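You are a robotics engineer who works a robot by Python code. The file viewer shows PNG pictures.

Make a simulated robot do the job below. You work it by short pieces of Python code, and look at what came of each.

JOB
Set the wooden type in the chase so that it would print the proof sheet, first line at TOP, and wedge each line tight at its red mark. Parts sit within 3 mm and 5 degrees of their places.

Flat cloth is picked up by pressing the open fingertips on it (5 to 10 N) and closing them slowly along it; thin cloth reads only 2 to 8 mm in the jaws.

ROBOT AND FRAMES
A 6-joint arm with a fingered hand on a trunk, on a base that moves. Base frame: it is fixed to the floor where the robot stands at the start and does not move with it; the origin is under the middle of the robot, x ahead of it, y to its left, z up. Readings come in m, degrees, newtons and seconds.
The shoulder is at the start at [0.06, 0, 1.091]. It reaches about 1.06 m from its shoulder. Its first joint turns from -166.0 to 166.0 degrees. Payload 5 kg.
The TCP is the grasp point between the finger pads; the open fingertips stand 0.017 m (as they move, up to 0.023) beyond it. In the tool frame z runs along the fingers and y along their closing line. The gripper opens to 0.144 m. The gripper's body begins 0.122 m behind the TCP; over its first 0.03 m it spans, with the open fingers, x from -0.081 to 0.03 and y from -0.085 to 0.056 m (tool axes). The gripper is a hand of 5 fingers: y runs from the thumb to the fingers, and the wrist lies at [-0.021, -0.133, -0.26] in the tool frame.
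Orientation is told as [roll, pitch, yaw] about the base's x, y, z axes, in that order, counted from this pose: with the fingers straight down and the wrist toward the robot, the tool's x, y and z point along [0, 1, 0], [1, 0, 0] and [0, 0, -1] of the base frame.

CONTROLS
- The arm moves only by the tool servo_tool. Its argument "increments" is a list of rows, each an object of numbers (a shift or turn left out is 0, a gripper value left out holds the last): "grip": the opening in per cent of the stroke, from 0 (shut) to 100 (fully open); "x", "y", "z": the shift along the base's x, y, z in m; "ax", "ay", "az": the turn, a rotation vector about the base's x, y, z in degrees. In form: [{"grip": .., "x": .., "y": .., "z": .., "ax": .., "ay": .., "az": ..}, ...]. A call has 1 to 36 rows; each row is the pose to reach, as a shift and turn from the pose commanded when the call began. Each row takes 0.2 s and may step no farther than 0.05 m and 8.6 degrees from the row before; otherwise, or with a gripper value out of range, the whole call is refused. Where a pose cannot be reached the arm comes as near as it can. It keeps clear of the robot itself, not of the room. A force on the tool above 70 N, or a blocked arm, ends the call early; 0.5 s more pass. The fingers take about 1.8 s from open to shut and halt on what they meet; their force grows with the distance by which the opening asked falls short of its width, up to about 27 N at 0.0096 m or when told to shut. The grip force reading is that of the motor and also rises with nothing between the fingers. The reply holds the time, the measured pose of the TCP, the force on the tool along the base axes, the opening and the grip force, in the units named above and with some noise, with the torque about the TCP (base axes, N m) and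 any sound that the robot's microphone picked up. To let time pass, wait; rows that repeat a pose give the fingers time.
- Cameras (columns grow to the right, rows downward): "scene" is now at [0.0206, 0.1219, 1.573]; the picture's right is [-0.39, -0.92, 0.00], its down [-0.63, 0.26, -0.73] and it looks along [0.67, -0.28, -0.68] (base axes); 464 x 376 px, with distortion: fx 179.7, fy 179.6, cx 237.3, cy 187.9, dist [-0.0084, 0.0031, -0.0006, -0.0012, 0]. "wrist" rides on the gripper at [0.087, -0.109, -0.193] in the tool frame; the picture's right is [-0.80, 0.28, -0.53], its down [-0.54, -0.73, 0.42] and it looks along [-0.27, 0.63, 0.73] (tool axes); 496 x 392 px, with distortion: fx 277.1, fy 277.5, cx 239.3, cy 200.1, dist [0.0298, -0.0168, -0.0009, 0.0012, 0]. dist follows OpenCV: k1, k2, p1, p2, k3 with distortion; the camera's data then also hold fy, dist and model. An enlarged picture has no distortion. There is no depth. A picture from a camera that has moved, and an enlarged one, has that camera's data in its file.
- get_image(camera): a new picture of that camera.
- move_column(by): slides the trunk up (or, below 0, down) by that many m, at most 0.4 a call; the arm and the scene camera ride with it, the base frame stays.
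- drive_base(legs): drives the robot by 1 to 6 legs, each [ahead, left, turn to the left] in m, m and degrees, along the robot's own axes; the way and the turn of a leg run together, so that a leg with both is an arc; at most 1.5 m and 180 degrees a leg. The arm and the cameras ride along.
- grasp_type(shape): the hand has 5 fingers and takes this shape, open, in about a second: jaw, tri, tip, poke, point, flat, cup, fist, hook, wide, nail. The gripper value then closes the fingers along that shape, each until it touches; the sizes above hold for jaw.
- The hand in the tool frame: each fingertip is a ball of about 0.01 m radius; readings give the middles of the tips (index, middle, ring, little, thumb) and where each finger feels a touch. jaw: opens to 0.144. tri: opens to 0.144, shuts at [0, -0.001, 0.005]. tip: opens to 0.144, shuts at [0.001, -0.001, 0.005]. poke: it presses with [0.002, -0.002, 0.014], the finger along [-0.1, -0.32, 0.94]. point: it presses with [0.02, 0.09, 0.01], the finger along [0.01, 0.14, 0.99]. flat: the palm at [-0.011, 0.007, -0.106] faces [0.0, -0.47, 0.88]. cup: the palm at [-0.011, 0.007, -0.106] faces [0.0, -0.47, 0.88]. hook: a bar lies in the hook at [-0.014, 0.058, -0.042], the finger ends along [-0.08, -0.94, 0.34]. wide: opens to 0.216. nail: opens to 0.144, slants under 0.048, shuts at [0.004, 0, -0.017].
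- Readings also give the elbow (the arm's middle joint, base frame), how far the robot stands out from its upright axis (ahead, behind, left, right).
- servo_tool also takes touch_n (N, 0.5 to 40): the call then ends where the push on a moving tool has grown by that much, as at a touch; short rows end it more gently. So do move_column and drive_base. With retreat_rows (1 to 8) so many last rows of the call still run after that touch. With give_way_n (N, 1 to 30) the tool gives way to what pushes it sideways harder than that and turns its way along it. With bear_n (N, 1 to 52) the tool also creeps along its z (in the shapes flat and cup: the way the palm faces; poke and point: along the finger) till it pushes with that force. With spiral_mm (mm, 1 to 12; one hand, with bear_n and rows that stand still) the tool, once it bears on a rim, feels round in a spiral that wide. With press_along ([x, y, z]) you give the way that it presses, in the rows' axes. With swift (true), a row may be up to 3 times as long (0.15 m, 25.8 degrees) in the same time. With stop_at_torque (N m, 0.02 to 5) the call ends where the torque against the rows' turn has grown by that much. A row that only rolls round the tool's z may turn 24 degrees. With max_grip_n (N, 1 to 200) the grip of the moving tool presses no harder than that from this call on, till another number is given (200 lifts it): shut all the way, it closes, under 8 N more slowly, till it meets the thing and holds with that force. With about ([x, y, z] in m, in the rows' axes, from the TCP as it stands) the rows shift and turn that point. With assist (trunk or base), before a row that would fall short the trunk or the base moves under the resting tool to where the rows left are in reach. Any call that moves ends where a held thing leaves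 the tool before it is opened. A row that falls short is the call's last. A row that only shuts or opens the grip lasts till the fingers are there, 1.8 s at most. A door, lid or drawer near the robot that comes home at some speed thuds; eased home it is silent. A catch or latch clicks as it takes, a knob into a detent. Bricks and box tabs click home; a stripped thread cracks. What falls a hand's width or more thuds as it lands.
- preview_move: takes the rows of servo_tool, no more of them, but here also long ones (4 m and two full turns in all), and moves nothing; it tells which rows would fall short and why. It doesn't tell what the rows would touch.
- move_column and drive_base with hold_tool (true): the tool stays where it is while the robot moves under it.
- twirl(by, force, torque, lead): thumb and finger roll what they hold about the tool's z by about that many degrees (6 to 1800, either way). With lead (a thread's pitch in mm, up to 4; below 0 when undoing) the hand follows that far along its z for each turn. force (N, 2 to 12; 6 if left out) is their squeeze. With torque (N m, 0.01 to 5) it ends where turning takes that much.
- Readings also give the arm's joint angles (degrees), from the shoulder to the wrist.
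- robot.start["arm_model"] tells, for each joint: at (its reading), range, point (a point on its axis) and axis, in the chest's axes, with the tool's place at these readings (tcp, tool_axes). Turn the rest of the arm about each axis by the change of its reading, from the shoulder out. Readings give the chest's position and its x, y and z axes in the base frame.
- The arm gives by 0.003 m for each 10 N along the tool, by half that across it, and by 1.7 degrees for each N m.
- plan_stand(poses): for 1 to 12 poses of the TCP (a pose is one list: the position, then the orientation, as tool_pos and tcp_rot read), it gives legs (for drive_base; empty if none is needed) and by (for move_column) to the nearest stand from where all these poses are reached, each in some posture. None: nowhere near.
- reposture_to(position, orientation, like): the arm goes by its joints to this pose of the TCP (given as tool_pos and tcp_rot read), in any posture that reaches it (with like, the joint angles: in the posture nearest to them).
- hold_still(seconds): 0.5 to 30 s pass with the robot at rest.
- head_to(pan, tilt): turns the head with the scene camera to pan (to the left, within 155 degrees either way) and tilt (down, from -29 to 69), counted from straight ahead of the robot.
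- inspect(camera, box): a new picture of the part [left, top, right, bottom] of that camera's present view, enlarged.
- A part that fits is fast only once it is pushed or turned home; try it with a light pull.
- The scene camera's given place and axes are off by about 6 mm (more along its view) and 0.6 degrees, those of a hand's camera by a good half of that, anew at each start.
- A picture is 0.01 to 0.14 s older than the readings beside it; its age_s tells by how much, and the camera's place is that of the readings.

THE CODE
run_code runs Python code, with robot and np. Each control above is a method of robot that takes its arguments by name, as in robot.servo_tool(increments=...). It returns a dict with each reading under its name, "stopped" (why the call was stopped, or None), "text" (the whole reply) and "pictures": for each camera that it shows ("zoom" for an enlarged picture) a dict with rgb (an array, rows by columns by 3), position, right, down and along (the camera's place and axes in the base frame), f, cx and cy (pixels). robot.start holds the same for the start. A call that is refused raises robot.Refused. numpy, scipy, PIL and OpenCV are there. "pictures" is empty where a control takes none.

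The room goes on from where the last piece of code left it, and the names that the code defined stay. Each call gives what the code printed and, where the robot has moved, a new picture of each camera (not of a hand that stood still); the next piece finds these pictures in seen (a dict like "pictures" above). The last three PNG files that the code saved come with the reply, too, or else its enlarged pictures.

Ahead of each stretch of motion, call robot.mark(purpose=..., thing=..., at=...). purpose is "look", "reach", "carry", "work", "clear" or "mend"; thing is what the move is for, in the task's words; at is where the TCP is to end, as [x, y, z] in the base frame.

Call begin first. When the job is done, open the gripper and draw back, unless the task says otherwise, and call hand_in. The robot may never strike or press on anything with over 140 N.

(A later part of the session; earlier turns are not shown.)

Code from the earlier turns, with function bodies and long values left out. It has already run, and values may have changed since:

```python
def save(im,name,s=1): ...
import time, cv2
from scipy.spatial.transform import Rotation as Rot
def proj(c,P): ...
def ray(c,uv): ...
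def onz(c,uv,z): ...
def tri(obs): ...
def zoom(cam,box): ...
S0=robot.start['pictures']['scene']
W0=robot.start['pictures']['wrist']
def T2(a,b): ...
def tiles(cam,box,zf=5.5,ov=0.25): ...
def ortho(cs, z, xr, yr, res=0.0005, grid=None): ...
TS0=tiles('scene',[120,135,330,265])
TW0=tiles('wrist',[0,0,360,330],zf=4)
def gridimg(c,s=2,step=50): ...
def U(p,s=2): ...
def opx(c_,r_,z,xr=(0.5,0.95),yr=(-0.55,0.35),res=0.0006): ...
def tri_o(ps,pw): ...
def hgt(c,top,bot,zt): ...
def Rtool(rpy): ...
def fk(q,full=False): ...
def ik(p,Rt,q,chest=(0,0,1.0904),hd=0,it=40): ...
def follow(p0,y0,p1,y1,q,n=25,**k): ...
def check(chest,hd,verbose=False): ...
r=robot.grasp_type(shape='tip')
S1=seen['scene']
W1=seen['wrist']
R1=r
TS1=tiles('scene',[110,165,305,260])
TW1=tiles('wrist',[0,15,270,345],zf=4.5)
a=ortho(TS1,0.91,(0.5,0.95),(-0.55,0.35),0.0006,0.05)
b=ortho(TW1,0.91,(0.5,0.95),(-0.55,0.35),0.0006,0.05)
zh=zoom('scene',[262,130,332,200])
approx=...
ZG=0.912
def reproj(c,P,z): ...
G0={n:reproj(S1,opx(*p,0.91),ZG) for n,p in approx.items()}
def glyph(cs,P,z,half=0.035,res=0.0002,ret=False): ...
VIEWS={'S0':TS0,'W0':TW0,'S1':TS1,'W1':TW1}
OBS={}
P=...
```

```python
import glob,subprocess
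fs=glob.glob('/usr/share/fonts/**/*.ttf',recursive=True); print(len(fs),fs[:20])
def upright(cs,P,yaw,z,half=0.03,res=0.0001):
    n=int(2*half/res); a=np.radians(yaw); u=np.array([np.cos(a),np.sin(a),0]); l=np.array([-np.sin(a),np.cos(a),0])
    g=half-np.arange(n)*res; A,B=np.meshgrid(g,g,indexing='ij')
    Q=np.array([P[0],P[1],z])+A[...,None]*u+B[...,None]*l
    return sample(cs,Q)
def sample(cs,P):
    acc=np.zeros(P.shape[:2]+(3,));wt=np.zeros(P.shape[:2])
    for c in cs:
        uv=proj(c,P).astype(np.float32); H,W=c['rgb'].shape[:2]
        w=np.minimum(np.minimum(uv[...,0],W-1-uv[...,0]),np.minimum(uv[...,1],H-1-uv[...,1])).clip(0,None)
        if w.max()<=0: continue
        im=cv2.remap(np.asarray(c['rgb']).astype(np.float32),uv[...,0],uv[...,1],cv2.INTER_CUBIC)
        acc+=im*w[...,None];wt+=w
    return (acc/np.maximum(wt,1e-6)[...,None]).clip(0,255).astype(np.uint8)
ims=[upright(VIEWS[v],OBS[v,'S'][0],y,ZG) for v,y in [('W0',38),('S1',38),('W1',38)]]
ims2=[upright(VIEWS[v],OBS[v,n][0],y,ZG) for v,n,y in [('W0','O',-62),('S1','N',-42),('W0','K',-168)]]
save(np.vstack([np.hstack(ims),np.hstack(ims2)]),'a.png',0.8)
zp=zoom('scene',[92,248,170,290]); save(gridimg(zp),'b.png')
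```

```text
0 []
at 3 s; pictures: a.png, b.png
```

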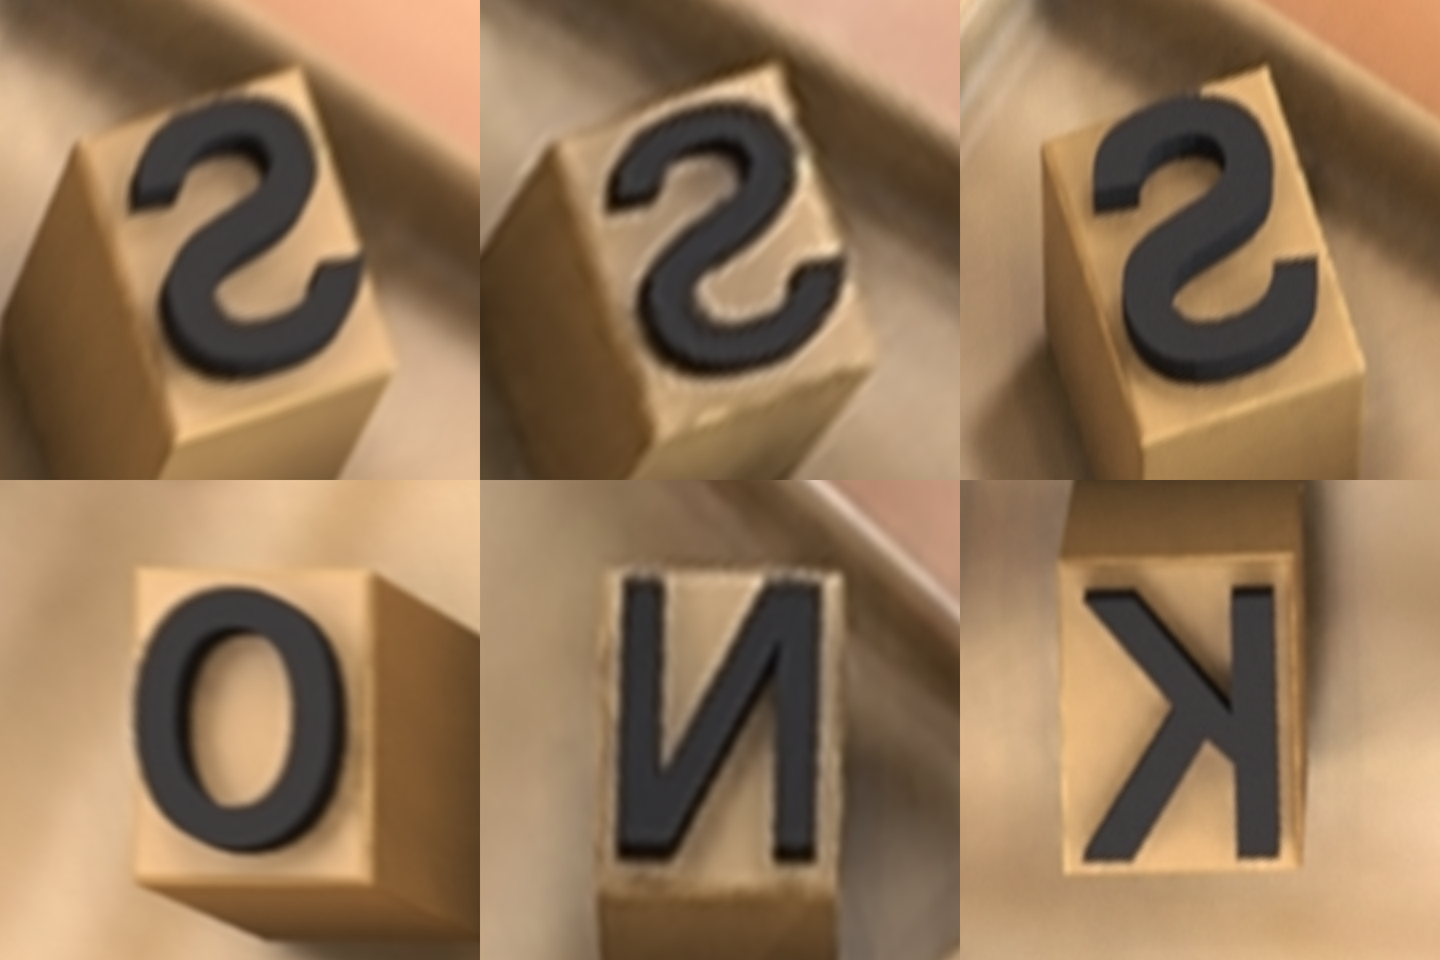

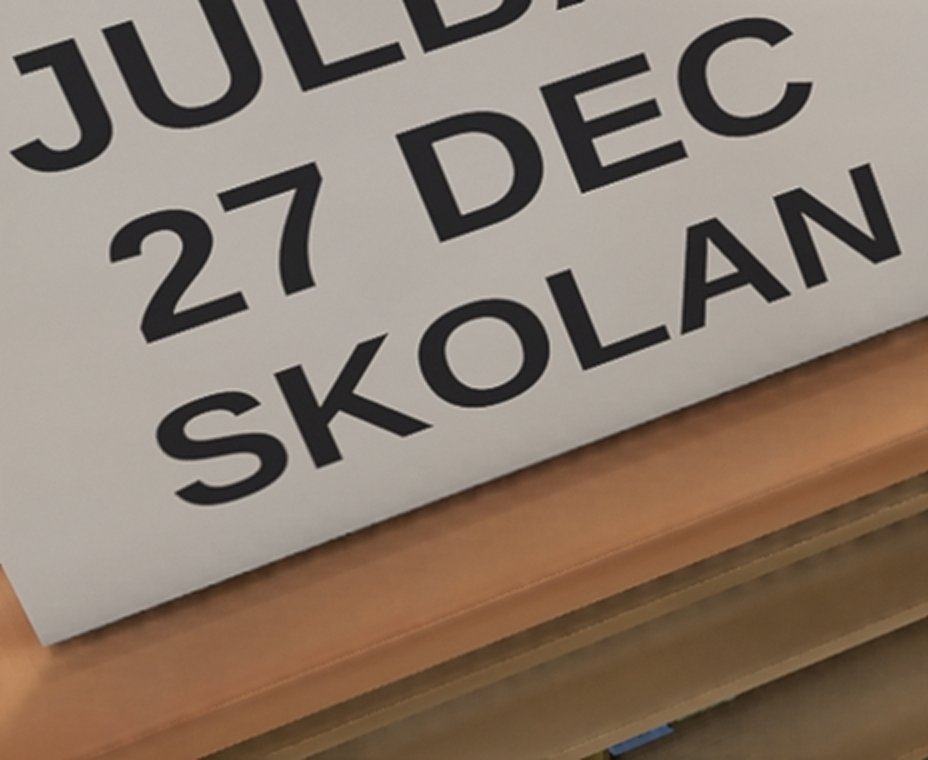

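```python
from scipy.optimize import least_squares
from scipy.ndimage import gaussian_filter1d, map_coordinates
BW,BL,BH=0.030,0.040,0.020
def Rz(a): 
    a=np.radians(a);return np.array([[np.cos(a),-np.sin(a),0],[np.sin(a),np.cos(a),0],[0,0,1]])
def rect_fit(cs,P,yaw,z,L=BL,W=BW,rng=0.005,yr=12,res=0.0002):
    # brute force fit of the top outline in a rectified picture
    half=0.036
    im=upright(cs,P,yaw,z,half,res).astype(np.float32); im=cv2.GaussianBlur(im,(0,0),1.2)
    lg=np.log(im+20)
    gx=np.stack([cv2.Sobel(lg[...,k],cv2.CV_32F,1,0) for k in range(3)],-1);gy=np.stack([cv2.Sobel(lg[...,k],cv2.CV_32F,0,1) for k in range(3)],-1)
    dark=cv2.dilate(((im[...,0]<105)&(im[...,0]-im[...,2]<22)).astype(np.uint8),np.ones((7,7),np.uint8))
    best=None;c0=half/res;n=int(rng/res)
    for da in np.arange(-yr,yr+.1,0.5):
        a=np.radians(da);u=np.array([-np.sin(a),-np.cos(a)]);l=np.array([-np.cos(a),np.sin(a)]) # (col,row)
        sc=np.zeros((2*n+1,2*n+1))
        for nrm,off,tan,ln in [(u,L/2,l,W),(u,-L/2,l,W),(l,W/2,u,L),(l,-W/2,u,L)]:
            g=np.linalg.norm(gx*nrm[0]+gy*nrm[1],axis=-1); g=np.sqrt(np.minimum(g,1.0))*(1-dark)
            for t in np.linspace(-.45,.45,24):
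                p=np.round(c0+(nrm*off+tan*ln*t)/res).astype(int)
                sc+=g[p[1]-n:p[1]+n+1,p[0]-n:p[0]+n+1]
        sc=cv2.GaussianBlur(sc,(0,0),1.0)
        i=np.unravel_index(sc.argmax(),sc.shape)
        if best is None or sc[i]>best[0]: best=(sc[i],da,i)
    s,da,i=best
    Q=np.array([P[0],P[1],z])+Rz(yaw)@np.array([-(i[0]-n)*res,-(i[1]-n)*res,0])
    return Q,yaw+da,s
yaw0={'J':-175,'U':-142,'L1':-88,'B':-80,'A1':72,'L2':-135,'2':-130,'7':88,'D':60,'E':40,'C':85,'S':57,'K':-168,'O':-62,'L3':107,'A2':-92,'N':-42,'G':5,'R':180,'5':185,'T':183,'_':42}
G0['_']=reproj(S1,opx(918,480,0.91),ZG)
ZT=0.906
FIT={}
for v in ['S1','W0','W1']:
    for n in yaw0:
        c={'S1':S1,'W0':W0,'W1':W1}[v]
        if n=='_': P=G0[n]+(0 if v=='S1' else np.array([-0.004,0.011,0]))
        elif (v,n) in OBS: P=OBS[v,n][0]
        elif (v,n)==('W1','N'): P=G0[n]+np.array([-0.005,0.013,0])
        else: continue
        P=reproj(c,P,ZT+0.002)
        FIT[v,n]=rect_fit(VIEWS[v],P,yaw0[n],ZT,rng=0.007)
ims=[]
for n in yaw0:
    print(n,[(v,(FIT[v,n][0][:2]*1000).round(1).tolist(),FIT[v,n][1]) for v in ['S1','W0','W1'] if (v,n) in FIT])
    v='W1' if ('W1',n) in FIT and n not in('S','G','T') else 'W0'
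    Q,y,s=FIT[v,n]; im=upright(VIEWS[v],Q,y,ZT,0.028,0.0002).copy()
    cv2.rectangle(im,(65,40),(215,240),(0,255,0),1); cv2.putText(im,n,(5,20),0,0.7,(0,255,255),2); ims.append(im)
Q,y,s=FIT['S1','S'];im=upright(TS1,Q,y,ZT,0.028,0.0002); ims+= [im,im[::-1,::-1]]
save(np.vstack([np.hstack(ims[i*6:i*6+6]) for i in range(4)]),'a.png')
```

```text
J [('S1', [821.1, -277.8], np.float64(-171.0)), ('W0', [814.8, -266.9], np.float64(-172.0)), ('W1', [816.6, -266.3], np.float64(-171.5))]
U [('S1', [699.8, -93.5], np.float64(-137.0)), ('W0', [697.9, -82.3], np.float64(-138.5))]
L1 [('S1', [810.0, -212.9], np.float64(-86.0)), ('W0', [805.5, -202.6], np.float64(-87.0)), ('W1', [807.2, -201.5], np.float64(-87.0))]
B [('S1', [808.9, -446.7], np.float64(-78.0)), ('W1', [800.1, -434.7], np.float64(-80.0))]
A1 [('S1', [617.0, -63.1], np.float64(69.0)), ('W0', [616.0, -51.2], np.float64(68.0))]
L2 [('S1', [653.0, -270.9], np.float64(-129.0)), ('W0', [647.6, -259.0], np.float64(-130.5)), ('W1', [649.0, -258.4], np.float64(-130.5))]
2 [('S1', [670.9, -404.4], np.float64(-126.5)), ('W0', [664.1, -389.0], np.float64(-126.5)), ('W1', [665.3, -388.8], np.float64(-127.0))]
7 [('S1', [562.6, -56.1], np.float64(84.5)), ('W0', [561.3, -43.3], np.float64(83.5))]
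D [('S1', [908.7, -463.4], np.float64(63.5)), ('W1', [898.5, -450.5], np.float64(66.5))]
E [('S1', [765.3, -312.6], np.float64(38.5)), ('W0', [757.5, -301.4], np.float64(35.0)), ('W1', [759.8, -300.5], np.float64(36.0))]
C [('S1', [873.2, -368.4], np.float64(83.0)), ('W0', [864.7, -356.7], np.float64(86.5)), ('W1', [865.8, -356.7], np.float64(81.5))]
S [('S1', [857.5, -54.9], np.float64(58.5)), ('W0', [856.7, -45.1], np.float64(56.5)), ('W1', [858.6, -43.1], np.float64(56.5))]
K [('S1', [591.9, -155.5], np.float64(-165.5)), ('W0', [588.9, -143.3], np.float64(-167.0))]
O [('S1', [733.0, -170.6], np.float64(-60.5)), ('W0', [729.6, -159.6], np.float64(-62.0)), ('W1', [731.1, -158.6], np.float64(-62.0))]
L3 [('S1', [749.9, -480.4], np.float64(106.0)), ('W1', [740.3, -466.3], np.float64(105.5))]
A2 [('S1', [797.1, -377.6], np.float64(-91.0)), ('W1', [790.0, -365.4], np.float64(-92.0))]
N [('S1', [600.9, -489.3], np.float64(-42.5)), ('W1', [592.4, -473.8], np.float64(-44.0))]
G [('S1', [859.3, -122.9], np.float64(10.5)), ('W0', [856.6, -113.4], np.float64(9.0)), ('W1', [858.4, -111.7], np.float64(9.5))]
R [('S1', [865.6, -187.0], np.float64(183.5)), ('W0', [861.2, -177.3], np.float64(182.5)), ('W1', [863.3, -176.0], np.float64(183.5))]
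5 [('S1', [872.6, -251.1], np.float64(188.0)), ('W0', [866.4, -240.8], np.float64(187.5)), ('W1', [868.3, -240.8], np.float64(187.5))]
T [('S1', [764.1, -66.9], np.float64(186.5)), ('W0', [763.2, -56.3], np.float64(185.0)), ('W1', [764.6, -54.5], np.float64(185.0))]
_ [('S1', [664.7, -200.7], np.float64(43.0)), ('W0', [660.4, -189.0], np.float64(42.0)), ('W1', [661.9, -187.7], np.float64(42.0))]
at 3 s; pictures: a.png
```

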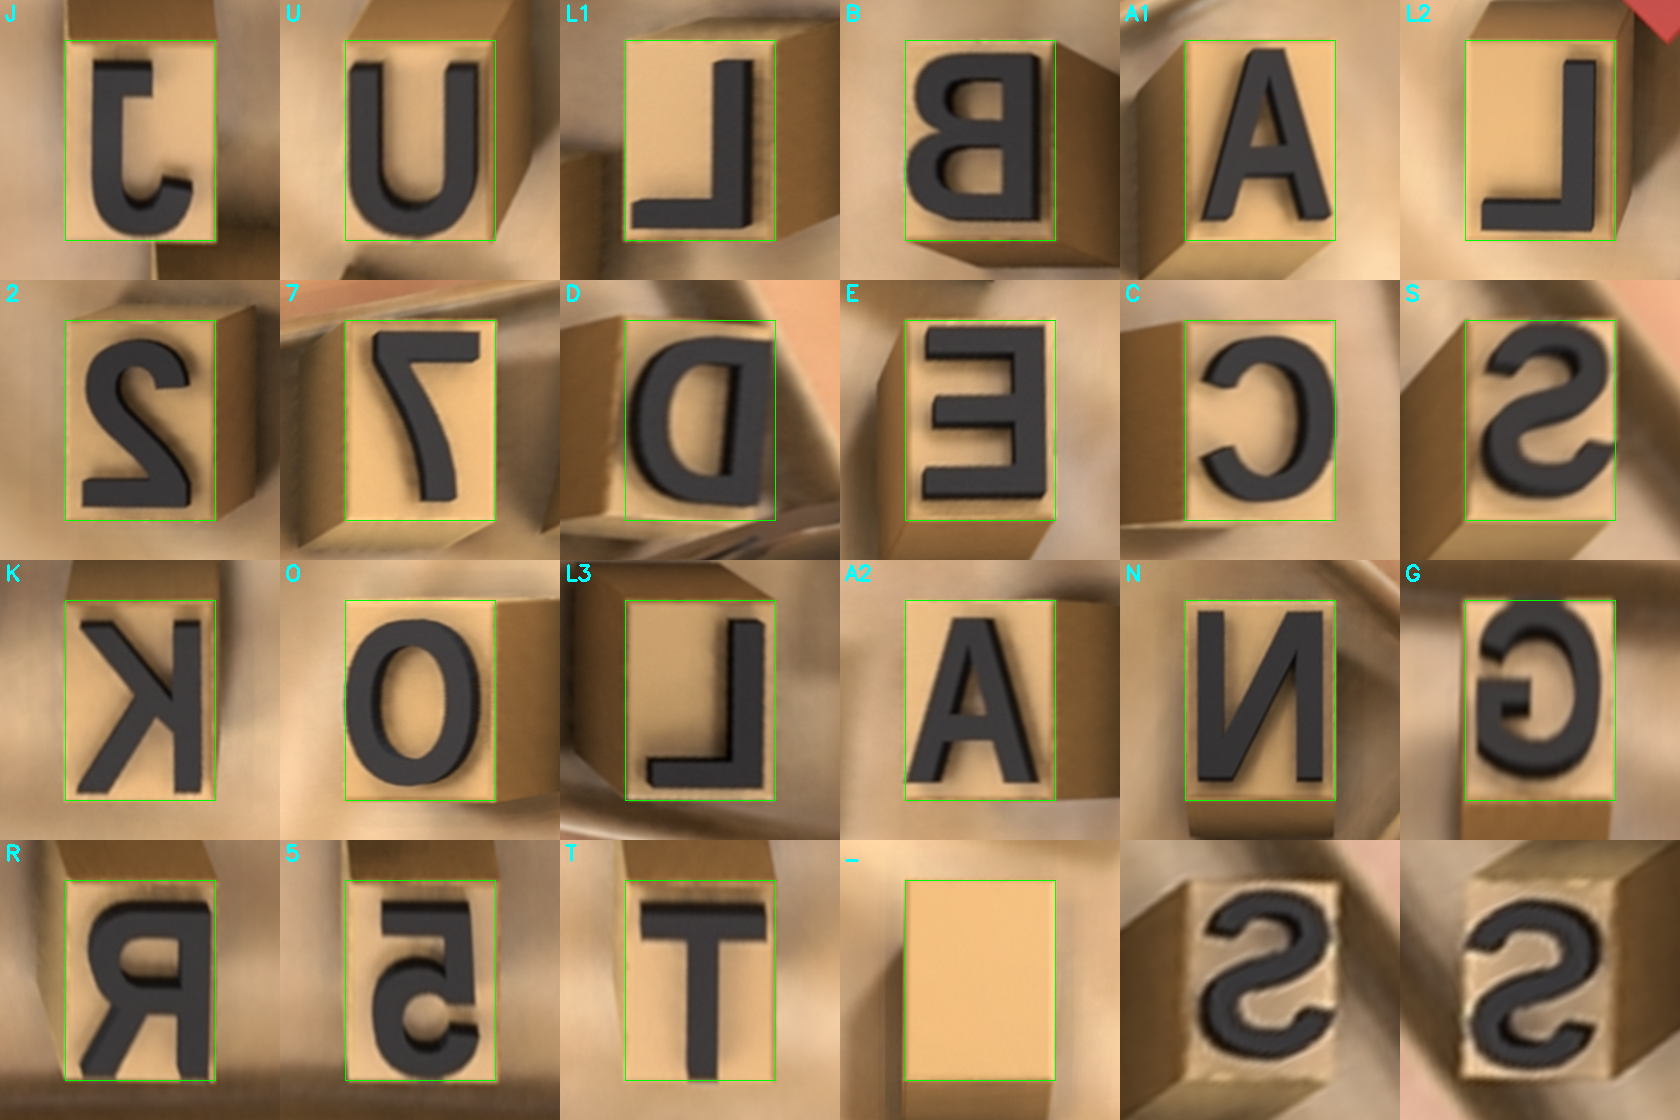

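```python
for i in range(4):
    r=robot.get_image(camera='wrist'); c=r['pictures']['wrist']
    print(c['position'],c['right'],c['down'],c['along'],{k:r[k] for k in r if k in('tool_pos','tcp_rot','time')})
print(r['text'])
print(W1['position'],TW1[0]['position'],TW1[5]['position'],TW1[5]['along'])
for W_,rr in [(W0,robot.start),(W1,R1)]:
    Rt=Rtool(rr['tcp_rot']); print(Rt.T@(W_['position']-np.array(rr['tool_pos'])), (Rt.T@np.array([W_['right'],W_['down'],W_['along']]).T).T.ravel())
print(robot.preview_move(increments=[{'x':0.25,'y':0.35,'z':-0.17,'az':51}])['text'])
```

```text
[ 0.4527 -0.3493  1.3313] [ 0.3535 -0.7675  0.5347] [-0.674  -0.6054 -0.4233] [ 0.6486 -0.2107 -0.7313] {}
[ 0.4527 -0.3493  1.3313] [ 0.3535 -0.7675  0.5347] [-0.674  -0.6054 -0.4233] [ 0.6486 -0.2107 -0.7313] {}
[ 0.4527 -0.3493  1.3313] [ 0.3535 -0.7675  0.5347] [-0.674  -0.6054 -0.4233] [ 0.6486 -0.2107 -0.7313] {}
[ 0.4527 -0.3493  1.3313] [ 0.3535 -0.7675  0.5347] [-0.674  -0.6054 -0.4233] [ 0.6486 -0.2107 -0.7313] {}
taken
[ 0.4527 -0.3493  1.3313] [ 0.4527 -0.3493  1.3313] [ 0.4527 -0.3493  1.3313] [ 0.6486 -0.2107 -0.7313]
[ 0.0855 -0.1105 -0.1927] [-0.7957  0.2846 -0.5347 -0.5432 -0.7258  0.422  -0.2679  0.6263  0.7321]
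[ 0.0867 -0.1098 -0.193 ] [-0.7959  0.2839 -0.5347 -0.5431 -0.7251  0.4233 -0.2675  0.6273  0.7313]
every row is in reach
fingertips at the last pose, as now bent (base frame): [[0.862, -0.013, 0.963], [0.828, -0.087, 1.029], [0.844, -0.105, 1.039], [0.857, -0.115, 1.05], [0.774, -0.145, 0.966]]
at 3 s; pictures: scene, wrist
```

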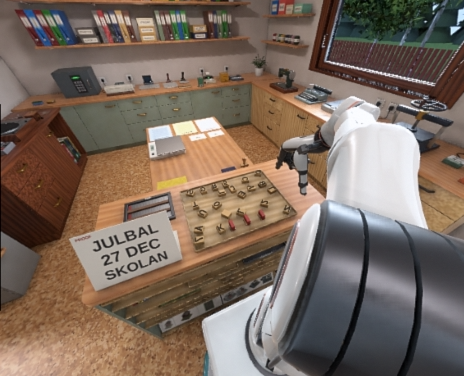

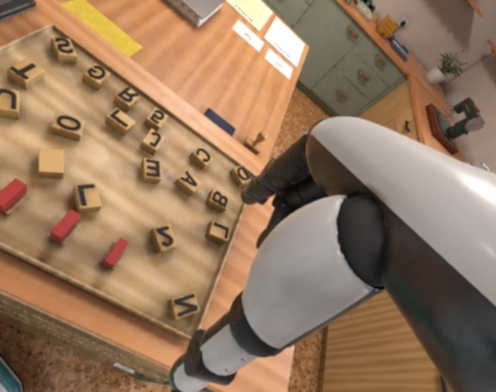

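```python
print('proof corner',tri([(S0,proj(S0,opx(572,247,0.91))),(S1,proj(S1,opx(467,311,0.91)))]))
PRO=[np.array(p) for p in [(0.608,0.034,1.075),(0.580,0.345,1.075),(0.478,0.33,0.885),(0.508,0.018,0.885)]]
_u,_v=np.meshgrid(np.linspace(0,1,32),np.linspace(0,1,22))
PROP=((1-_u)*(1-_v))[...,None]*PRO[0]+(_u*(1-_v))[...,None]*PRO[1]+(_u*_v)[...,None]*PRO[2]+((1-_u)*_v)[...,None]*PRO[3]
PROP=PROP.reshape(-1,3)
def clearance(p,R):
    q=(PROP-p)@R
    def box(lo,hi): return np.linalg.norm(np.maximum(np.maximum(np.array(lo)-q,q-np.array(hi)),0),axis=1).min()
    def sph(c,r): return (np.linalg.norm(q-np.array(c),axis=1)-r).min()
    return min(box((-0.082,-0.094,-0.184),(0.034,0.07,-0.05)),box((-0.02,-0.07,-0.05),(0.02,0.06,0.025)),sph((0.092,-0.117,-0.203),0.025),sph((-0.021,-0.133,-0.26),0.07),sph((-0.021,-0.085,-0.196),0.05))
ST={'p':np.array([0.5702,-0.4257,1.1387]),'rpy':np.array([0,0,5.15]),'grip':100.0,'r':R1}
LOG=[]
def mkpath(wps,grip=None,v=0.042,w=7.5,blend=0.05,nmin=1,gspan=(0,1),ease=True):
    # wps: list of (pos, rpy or yaw); smooth path from the commanded pose
    K=[np.r_[ST['p'],ST['rpy']]]
    for p,o in wps: K.append(np.r_[p,([0,0,o] if np.isscalar(o) else o)])
    K=np.array(K,float)
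    def cost(d): return np.maximum(np.linalg.norm(d[...,:3],axis=-1)/v,np.linalg.norm(d[...,3:],axis=-1)/w)
    pts=[K[0]]
    for i in range(1,len(K)-1):
        a,b,c=K[i-1],K[i],K[i+1]
        la=np.linalg.norm((b-a)[:3]);lc=np.linalg.norm((c-b)[:3])
        fa=min(0.5,blend/max(la,1e-6));fc=min(0.5,blend/max(lc,1e-6))
        A=b+(a-b)*fa;C=b+(c-b)*fc
        for s in np.linspace(0,1,12): pts.append((1-s)**2*A+2*s*(1-s)*b+s*s*C)
    pts.append(K[-1]);pts=np.array(pts)
    s=np.r_[0,np.cumsum(cost(np.diff(pts,axis=0))+1e-9)];T=s[-1]
    if ease and T>1.5:
        n=max(nmin,int(np.ceil(T+2))); vel=np.ones(n); vel[0]=0.35;vel[-1]=0.25
        if n>3: vel[1]=0.8;vel[-2]=0.6
        while T/vel.sum()*vel.max()>1.0: vel=np.r_[vel[:2],1,vel[2:]]
    else:
        n=max(nmin,int(np.ceil(T)),1);vel=np.ones(n)
    ss=np.cumsum(vel)/vel.sum()*T
    P=np.stack([np.interp(ss,s,pts[:,k]) for k in range(6)],1); n=len(P)
    g=np.full(n,ST['grip'])
    if grip is not None:
        f=np.clip(((np.arange(n)+1)/n-gspan[0])/(gspan[1]-gspan[0]),0,1); g=ST['grip']+(grip-ST['grip'])*f
    return P,g
def torows(P,g):
    Rc=Rtool(ST['rpy']);rows=[]
    for k,gi in zip(P,g):
        d=k[:3]-ST['p'];rv=Rot.from_matrix(Rtool(k[3:])@Rc.T).as_rotvec(degrees=True)
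        rows.append(dict(x=float(d[0]),y=float(d[1]),z=float(d[2]),ax=float(rv[0]),ay=float(rv[1]),az=float(rv[2]),grip=float(np.clip(gi,0,100))))
    return rows
def simjoints(P):
    r=ST['r'];q=np.array(r['joint angles'],float);qs=[q];em=0
    for k in P:
        q,e=ik(k[:3],Rtool(k[3:]),q,chest=r['chest position'],hd=r['robot x, y, heading'][2]);qs.append(q);em=max(em,e)
    qs=np.array(qs);return qs,em
def brief(r):
    ft=np.array(r['fingertips'])
    return 't=%.1f pos %s rot %s F %s w %.4f ff %.1f idx %s th %s stop=%s'%(r['time'],r['tool_pos'],r['tcp_rot'],r['contact_force'],r['grip_width'],r['finger_force'],ft[0].tolist(),ft[4].tolist(),r['stopped'])
def run(P,g,dry=False,hold=0,**kw):
    if hold: P=np.vstack([P]+[P[-1:]]*hold);g=np.r_[g,[g[-1]]*hold]
    cl=min(clearance(k[:3],Rtool(k[3:])) for k in P)
    if dry:
        qs,em=simjoints(P)
        print('rows',len(P),'clear %.3f'%cl,'ikerr %.4f'%em,'maxstep',np.abs(np.diff(qs,axis=0)).max(0).round(0),'end',qs[-1].round(0),'min j6',qs[:,5].min().round(0))
        if len(P)<=36: print(robot.preview_move(increments=torows(P,g))['text'].split('\n')[0])
        return
    assert cl>0.012,cl
    for i in range(0,len(P),36):
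        r=robot.servo_tool(increments=torows(P[i:i+36],g[i:i+36]),**kw)
        k=P[i:i+36][-1]; ST['r']=r
        if r['stopped']:
            ST['p']=np.array(r['tool_pos']);ST['rpy']=k[3:].copy();ST['grip']=g[i:i+36][-1]
            ST['rpy'][2]+=(r['tcp_rot'][2]-ST['rpy'][2]+180)%360-180
            print('STOPPED',r['text']);break
        ST['p']=k[:3].copy();ST['rpy']=k[3:].copy();ST['grip']=g[i:i+36][-1]
    print(brief(r)); LOG.append((ST['p'].copy(),ST['rpy'].copy(),ST['grip'],{k:v for k,v in r.items() if k!='pictures'},{k:v for k,v in r['pictures'].get('wrist',{}).items() if k!='rgb'}))
    return r
P,g=mkpath([((0.80,-0.12,1.02),48),((0.857,-0.044,0.955),56.5)],grip=37,gspan=(0.1,0.8))
run(P,g,dry=True)
```

```text
proof corner (array([0.6172, 0.0335, 1.0652]), [0.0011896256526323621, 0.0011896256526323988])
rows 15 clear 0.160 ikerr 0.0000 maxstep [5. 5. 0. 5. 1. 2. 1.] end [  2.  35.   0.  81.  26.  56. -91.] min j6 54.0
every row is in reach
at 3 s; pictures: scene, wrist
```

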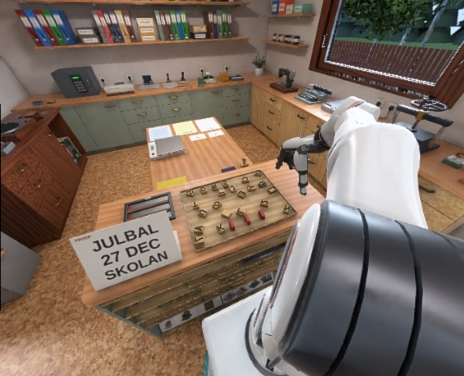

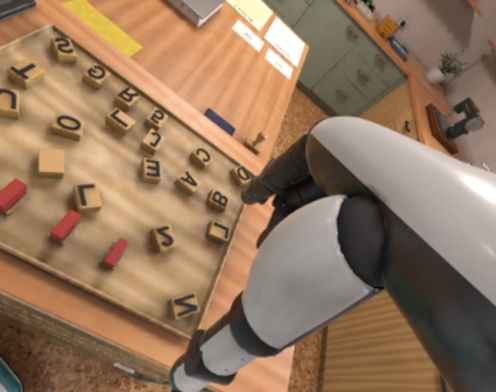

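```python
PRO[0]=np.array([0.617,0.034,1.07]);PRO[1]=np.array([0.590,0.345,1.07])
PROP=(((1-_u)*(1-_v))[...,None]*PRO[0]+(_u*(1-_v))[...,None]*PRO[1]+(_u*_v)[...,None]*PRO[2]+((1-_u)*_v)[...,None]*PRO[3]).reshape(-1,3)
robot.mark(purpose='reach',thing='type S',at=[0.857,-0.044,0.907])
r=run(P,g); print(r['text'])
c=r['pictures']['wrist'];Rt=Rtool(r['tcp_rot']); print(Rt.T@(c['position']-np.array(r['tool_pos'])), (Rt.T@np.array([c['right'],c['down'],c['along']]).T).T.ravel())
```

```text
t=7.0 pos [0.8564, -0.0441, 0.9532] rot [0.1, 0.1, 56.5] F [-0.5, -0.4, -0.2] w 0.0509 ff 0.0 idx [0.0007, 0.0357, 0.0056] th [0.0, -0.0381, 0.0043] stop=None
time: 7.0
tool_pos: [0.8564, -0.0441, 0.9532]
tcp_rot: [0.1, 0.1, 56.5]
contact_force: [-0.5, -0.4, -0.2]
wrist_torque: [0.02, 0.0, 0.01]
grip_width: 0.0509
finger_force: 0.0
shape: tip
fingertips: [[0.0007, 0.0357, 0.0056], [-0.0118, -0.0054, -0.0676], [-0.0359, -0.0103, -0.079], [-0.0524, -0.0107, -0.0879], [0.0, -0.0381, 0.0043]]
joint angles: [1.6, 34.3, 0.0, 81.9, 26.1, 55.0, -91.4]
elbow: [0.4132, -0.1914, 1.3618]
joints allow a turn about the tool's z of: [30.0, -60.0]
trunk travel left (down, up): [-0.5, 0.09]
robot x, y, heading: [0.1237, -0.2137, 5.2]
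stands out: [0.835, 0.319, 0.319, 0.319]
chest position: [0.1258, -0.2097, 1.0906]
chest axes: [[0.9959, 0.0904, -0.0015], [-0.0904, 0.9959, -0.0004], [0.0015, 0.0006, 1.0]]
head pan, tilt: [-22.7, 43.0]
Traceback (most recent call last):
  File "code19", line 5, in <module>
    c=r['pictures']['wrist'];Rt=Rtool(r['tcp_rot']); print(Rt.T@(c['position']-np.array(r['tool_pos'])), (Rt.T@np.array([c['right'],c['down'],c['along']]).T).T.ravel())
      ~~~~~~~~~~~~~^^^^^^^^^
KeyError: 'wrist'
at 7 s; pictures: scene, wrist
```

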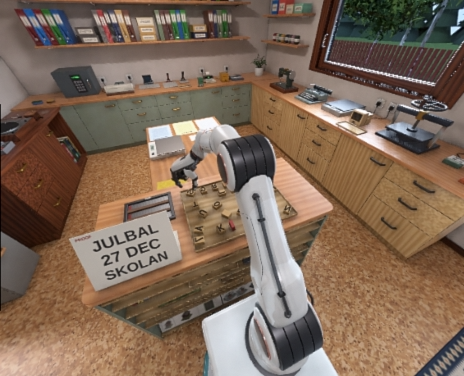

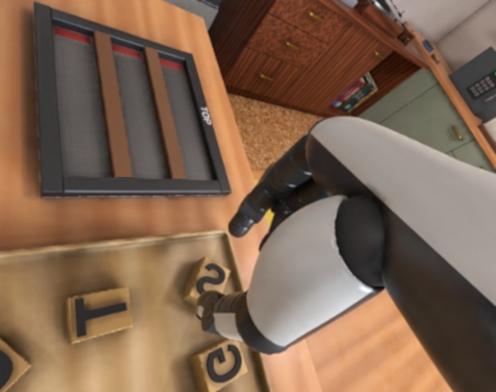

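```python
W2=seen['wrist'];S2=seen['scene'];R2=ST['r']
c=W2;Rt=Rtool(R2['tcp_rot']); print(Rt.T@(c['position']-np.array(R2['tool_pos'])), (Rt.T@np.array([c['right'],c['down'],c['along']]).T).T.ravel())
TW2=tiles('wrist',[0,0,290,392],zf=4); print(len(TW2))
save(ortho(TW2,0.896,(0.68,0.94),(-0.15,0.30),0.0003,0.02),'a.png')
z=zoom('wrist',[165,200,289,340]); save(gridimg(z),'b.png')
z=zoom('wrist',[30,0,160,100]); save(gridimg(z),'c.png')
```

```text
[ 0.0886 -0.1092 -0.1928] [-0.7961  0.2833 -0.5347 -0.5425 -0.7257  0.4231 -0.2682  0.6269  0.7315]
15
at 7 s; pictures: a.png, b.png, c.png
```

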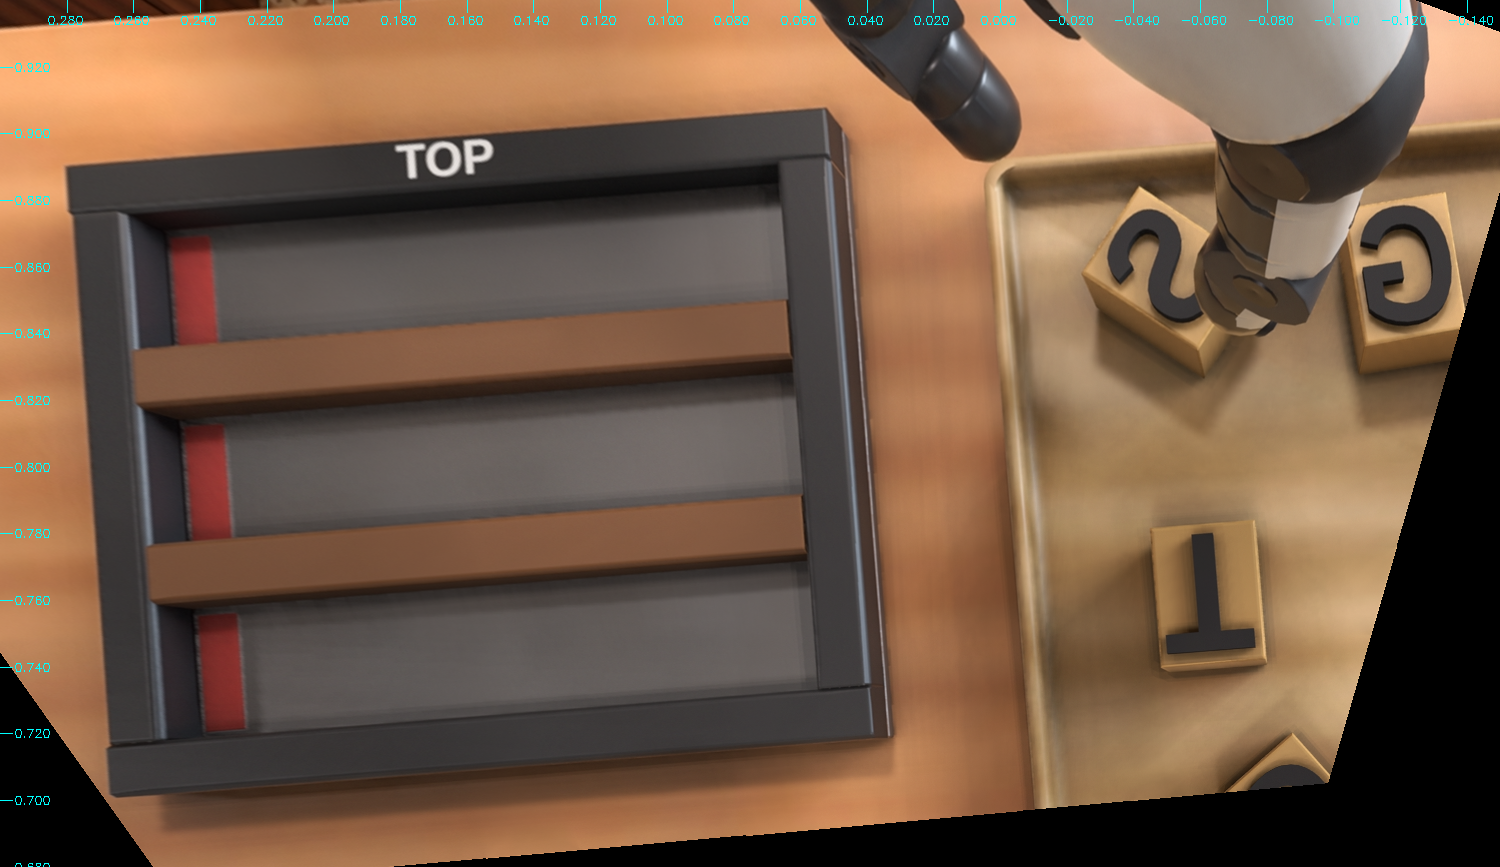

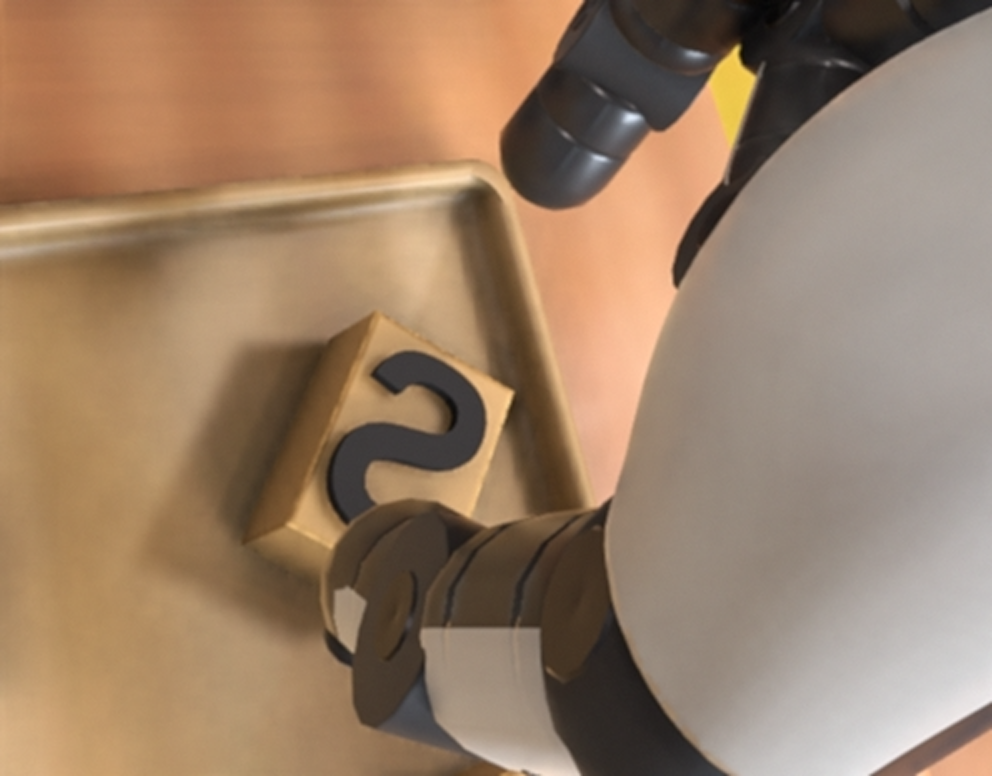

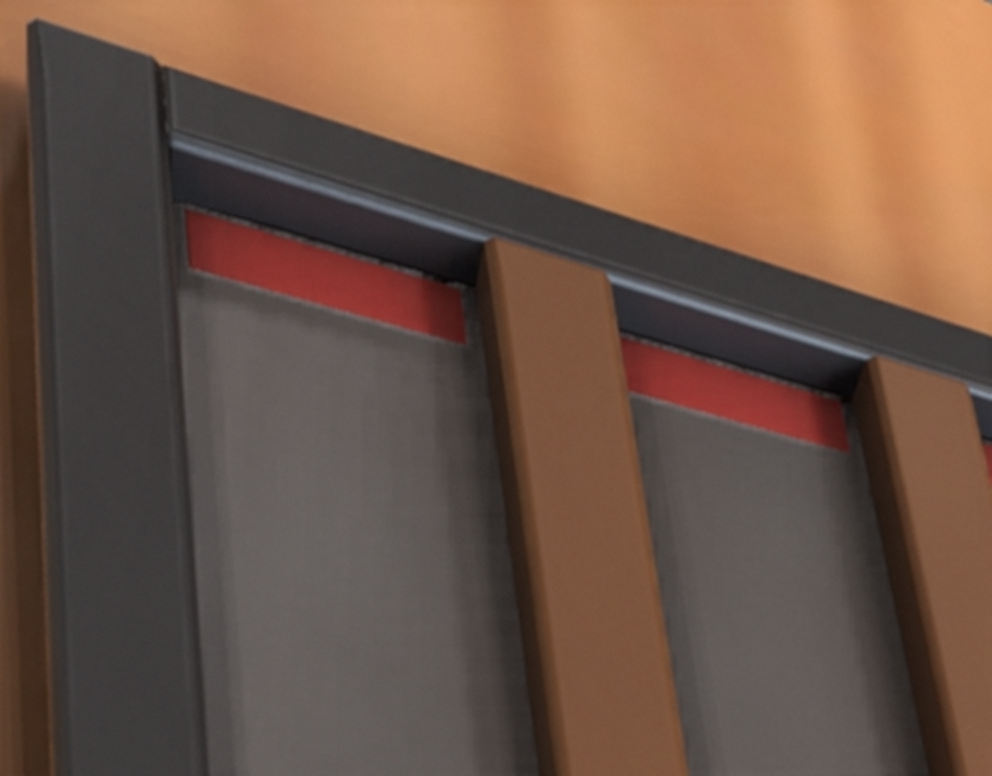

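```python
def camR(c): 
    R=np.array([c['right'],c['down'],c['along']],float).T
    u,s,vt=np.linalg.svd(R);return u@vt
def corrected(c,cal,extra=None):
    R=camR(c);p=np.asarray(c['position'],float)+R@cal[3:6];R=R@Rot.from_rotvec(cal[:3]).as_matrix()
    if extra is not None:
        p=p+extra[3:6];R=Rot.from_rotvec(extra[:3]).as_matrix()@R
    d=dict(c);d.update(position=p,right=R[:,0],down=R[:,1],along=R[:,2]);return d
def box_edges(cx,cy,zt,yaw,L,W,H,cam=None,which='all',R=None):
    R=Rz(yaw) if R is None else R;o=np.array([cx,cy,zt])
    C=np.array([[L/2,W/2,0],[L/2,-W/2,0],[-L/2,-W/2,0],[-L/2,W/2,0]]);T=o+C@R.T;B=o+(C-[0,0,H])@R.T
    E={}
    N=np.array([[1,0,0],[0,-1,0],[-1,0,0],[0,1,0]])@R.T
    vis=[True]*4 if cam is None else [np.dot(N[i],cam-T[i])/np.linalg.norm(cam-T[i])>0.12 for i in range(4)]
    for i in range(4):
        j=(i+1)%4; E['t%d'%i]=(T[i],T[j])
        if which=='all':
            if vis[i]: E['b%d'%i]=(B[i],B[j])
            if vis[i] or vis[i-1]: E['v%d'%i]=(T[i],B[i])
    return E
def meas_edge(cs,A,B,rng,n=8,span=(0.12,0.88),nodark=False,minstr=0.012):
    # returns normalised camera coordinates of edge points near the segment A-B
    out=[]
    for s in np.linspace(span[0],span[1],n):
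        P=A+(B-A)*s;best=None
        for c in cs:
            uv=proj(c,P);H,W=c['rgb'].shape[:2];m=min(uv[0],W-1-uv[0],uv[1],H-1-uv[1])
            if best is None or m>best[0]:best=(m,c,uv)
        m,c,uv=best
        dep=np.dot(P-c['position'],c['along']); 
        if dep<0.05: continue
        pr=max(rng*c['f']/dep,2.5)
        if m<pr+6: continue
        t=proj(c,P+(B-A)*0.01)-uv;ln=np.linalg.norm(t)*100;t/=np.linalg.norm(t);nn=np.array([-t[1],t[0]])
        if ln<8: continue
        ks=np.arange(-pr-4,pr+4.01,0.5);hw=min(5,ln/n/2+1);ts=np.linspace(-hw,hw,7)
        G=(uv+ks[:,None,None]*nn+ts[None,:,None]*t).astype(np.float32)
        if 'f32' not in c: c['f32']=np.asarray(c['rgb']).astype(np.float32)
        pf=cv2.remap(c['f32'],G[...,0],G[...,1],cv2.INTER_LINEAR,borderMode=cv2.BORDER_REPLICATE).mean(1)
        gr=np.linalg.norm(gaussian_filter1d(pf,2.0,axis=0,order=1),axis=1)*2/(gaussian_filter1d(pf.sum(1),8.0)/1.7+40)
        if nodark:
            dk=((pf[:,0]<100)&(pf[:,0]-pf[:,2]<18)).astype(float); gr=gr*(np.convolve(dk,np.ones(13),'same')==0)
        pk=[i for i in range(8,len(ks)-8) if gr[i]>gr[i-1] and gr[i]>=gr[i+1] and gr[i-1]>0 and gr[i+1]>0 and gr[i]>minstr]
        if not pk: continue
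        i=max(pk,key=lambda i:gr[i]*np.exp(-0.5*(ks[i]/pr)**2))
        k=ks[i]+0.5*0.5*(gr[i-1]-gr[i+1])/(gr[i-1]-2*gr[i]+gr[i+1])
        q=uv+k*nn; out.append([(q[0]-c['cx'])/c['f'],(q[1]-c['cy'])/c['f'],1.0])
    return np.array(out).reshape(-1,3)
def edge_res(c,A,B,X):
    R=np.array([c['right'],c['down'],c['along']]);a=R@(A-c['position']);b=R@(B-c['position'])
    l=np.cross(a,b);l/=np.hypot(l[0],l[1]);return (X@l)*(a[2]+b[2])/2*1000   # mm at the edge's depth
def chase_edges(ch,cam=None):
    cx,cy,zc,yaw,Ly,rw,gw,fw,dep,dzr,m0,m1,ml=ch
    R=Rz(yaw);o=np.array([cx,cy,zc]);f=lambda x,y,z=0:o+R@np.array([x,y,z])
    hx=1.5*rw+gw;hy=Ly/2;E={}
    for k,s in enumerate([1,-1]):
        E['r%da'%k]=(f(s*rw/2,-hy,dzr),f(s*rw/2,hy,dzr));E['r%db'%k]=(f(s*(rw/2+gw),-hy,dzr),f(s*(rw/2+gw),hy,dzr))
    E['oT']=(f(hx+fw,-hy-fw),f(hx+fw,hy+fw));E['oL']=(f(-hx-fw,hy+fw),f(hx+fw,hy+fw))
    E['iB']=(f(-hx,-hy),f(-hx,hy));E['iR']=(f(-hx,-hy),f(hx,-hy))
    for k in range(3):
        x=(1-k)*(rw+gw)
        E['m%dR'%k]=(f(x-ml/2,hy-m1,-dep),f(x+ml/2,hy-m1,-dep));E['m%dL'%k]=(f(x-ml/2,hy-m0,-dep),f(x+ml/2,hy-m0,-dep))
        E['m%dT'%k]=(f(x+ml/2,hy-m1,-dep),f(x+ml/2,hy-m0,-dep))
        E['m%dB'%k]=(f(x-ml/2,hy-m1,-dep),f(x-ml/2,hy-m0,-dep))
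    for k,s in enumerate([1,-1]): E['r%dL'%k]=(f(s*rw/2,hy,dzr),f(s*(rw/2+gw),hy,dzr))
    return E
def draw(im_fn,E,col=(0,255,0)): pass
def overlay(c,Es,s=2):
    im=gridimg(c,s).copy()
    for E in Es:
        for A,B in E.values():
            a=(proj(c,A)+.5)*s-.5;b=(proj(c,B)+.5)*s-.5
            if np.abs(np.r_[a,b]).max()<1e5: cv2.line(im,tuple(np.round(a*16).astype(int).tolist()),tuple(np.round(b*16).astype(int).tolist()),(0,255,0),1,cv2.LINE_AA,4)
    return im
# first fit: each view by itself, blocks of known size
def fit_block(cs,x0,rngs=(0.003,0.0012,0.0007),dims=(BL,BW,BH),which='all',freez=True):
    x=np.array(x0,float);c=cs[0]
    for rg in rngs:
        E=box_edges(*x,*dims,cam=c['position'],which=which);M={k:meas_edge(cs,*E[k],rg,n=8 if k[0]!='v' else 4,nodark=True) for k in E}
        def f(y):
            E=box_edges(*y,*dims);return np.concatenate([edge_res(c,*E[k],M[k]) for k in M]+[[(y[2]-x0[2])*(30 if freez else 1e5)]])
        s=least_squares(f,x,loss='cauchy',f_scale=rg*200,x_scale=[1e-3,1e-3,1e-3,1]);x=s.x
    return x,np.median(np.abs(s.fun)),len(s.fun)
VIEWS['W2']=TW2
for n,y in [('S',56.5),('T',185),('G',9.5)]:
    Q,y,s=rect_fit(TW2,FIT['W0',n][0],y,0.907,rng=0.007);FIT['W2',n]=(Q,y,s)
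    for v in ['W0','W1','W2']:
        Q,y,s=FIT[v,n];print(n,v,fit_block(VIEWS[v],[*Q,y]))
```

```text
S W0 (array([ 0.8519, -0.0463,  0.9099, 56.2743]), np.float64(0.22036371256767318), 57)
S W1 (array([ 0.854 , -0.0468,  0.9109, 56.7372]), np.float64(0.13428452985776185), 53)
S W2 (array([ 0.8547, -0.0516,  0.9055, 57.2412]), np.float64(0.16922290113586944), 51)
T W0 (array([  0.758 ,  -0.0575,   0.9108, 185.014 ]), np.float64(0.08101010642587544), 44)
T W1 (array([  0.7614,  -0.0578,   0.9107, 184.2597]), np.float64(0.14064381869504006), 58)
T W2 (array([  0.7581,  -0.0639,   0.916 , 184.5117]), np.float64(0.03865465749043357), 33)
G W0 (array([ 0.8466, -0.1138,  0.9137,  9.3309]), np.float64(0.3047336106050613), 44)
G W1 (array([ 0.8534, -0.1143,  0.9111,  9.496 ]), np.float64(0.19237581182226907), 57)
G W2 (array([ 0.8543, -0.1202,  0.9056,  9.015 ]), np.float64(0.07547684219772138), 52)
at 7 s; pictures: none, as the robot has not moved
```

```python
def fit_chase(cs,ch,free,rngs=(0.004,0.002,0.001,0.0007),skip=()):
    ch=np.array(ch,float);c=cs[0]
    for rg in rngs:
        E=chase_edges(ch);M={k:meas_edge(cs,*E[k],rg,n=(16 if np.linalg.norm(E[k][0]-E[k][1])>0.1 else 4)) for k in E if k not in skip}
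        def f(y):
            z=ch.copy();z[free]=y;E=chase_edges(z);return np.concatenate([edge_res(c,*E[k],M[k]) for k in M])
        s=least_squares(f,ch[free],loss='cauchy',f_scale=rg*200,x_scale=np.array([1e-3,1e-3,1e-3,1]+[1e-3]*9)[free]);ch[free]=s.x
    E=chase_edges(ch)
    return ch,{k:(round(float(np.median(edge_res(c,*E[k],M[k]))),2),len(M[k])) for k in M if len(M[k])}
ch0=[0.8045,0.1585,0.896,4.37,0.197,0.0424,0.0166,0.014,0.009,0,0.001,0.013,0.038]
ch2,rs=fit_chase(TW2,ch0,[0,1,3,4,5,6,7,8,10,11,12]);print(ch2,rs)
z=zoom('wrist',[20,0,260,205]);save(overlay(z,[chase_edges(ch2)],3),'a.png')
```

```text
[0.8047 0.1592 0.896  4.4118 0.1974 0.041  0.0178 0.0153 0.0061 0.     0.0049 0.0179 0.0369] {'r0a': (0.01, 16), 'r0b': (-0.05, 16), 'r1a': (0.05, 16), 'r1b': (-0.03, 16), 'oT': (0.02, 16), 'oL': (0.15, 16), 'iB': (-0.02, 15), 'iR': (-0.01, 16), 'm0R': (0.36, 4), 'm0L': (0.43, 4), 'm0T': (0.0, 4), 'm1R': (0.03, 4), 'm1L': (0.05, 4), 'm1T': (0.42, 4), 'm1B': (0.01, 4), 'm2R': (-0.2, 4), 'm2L': (-0.19, 4), 'm2T': (-0.55, 2), 'm2B': (0.0, 4), 'r0L': (-0.57, 4), 'r1L': (0.56, 4)}
at 7 s; pictures: a.png
```

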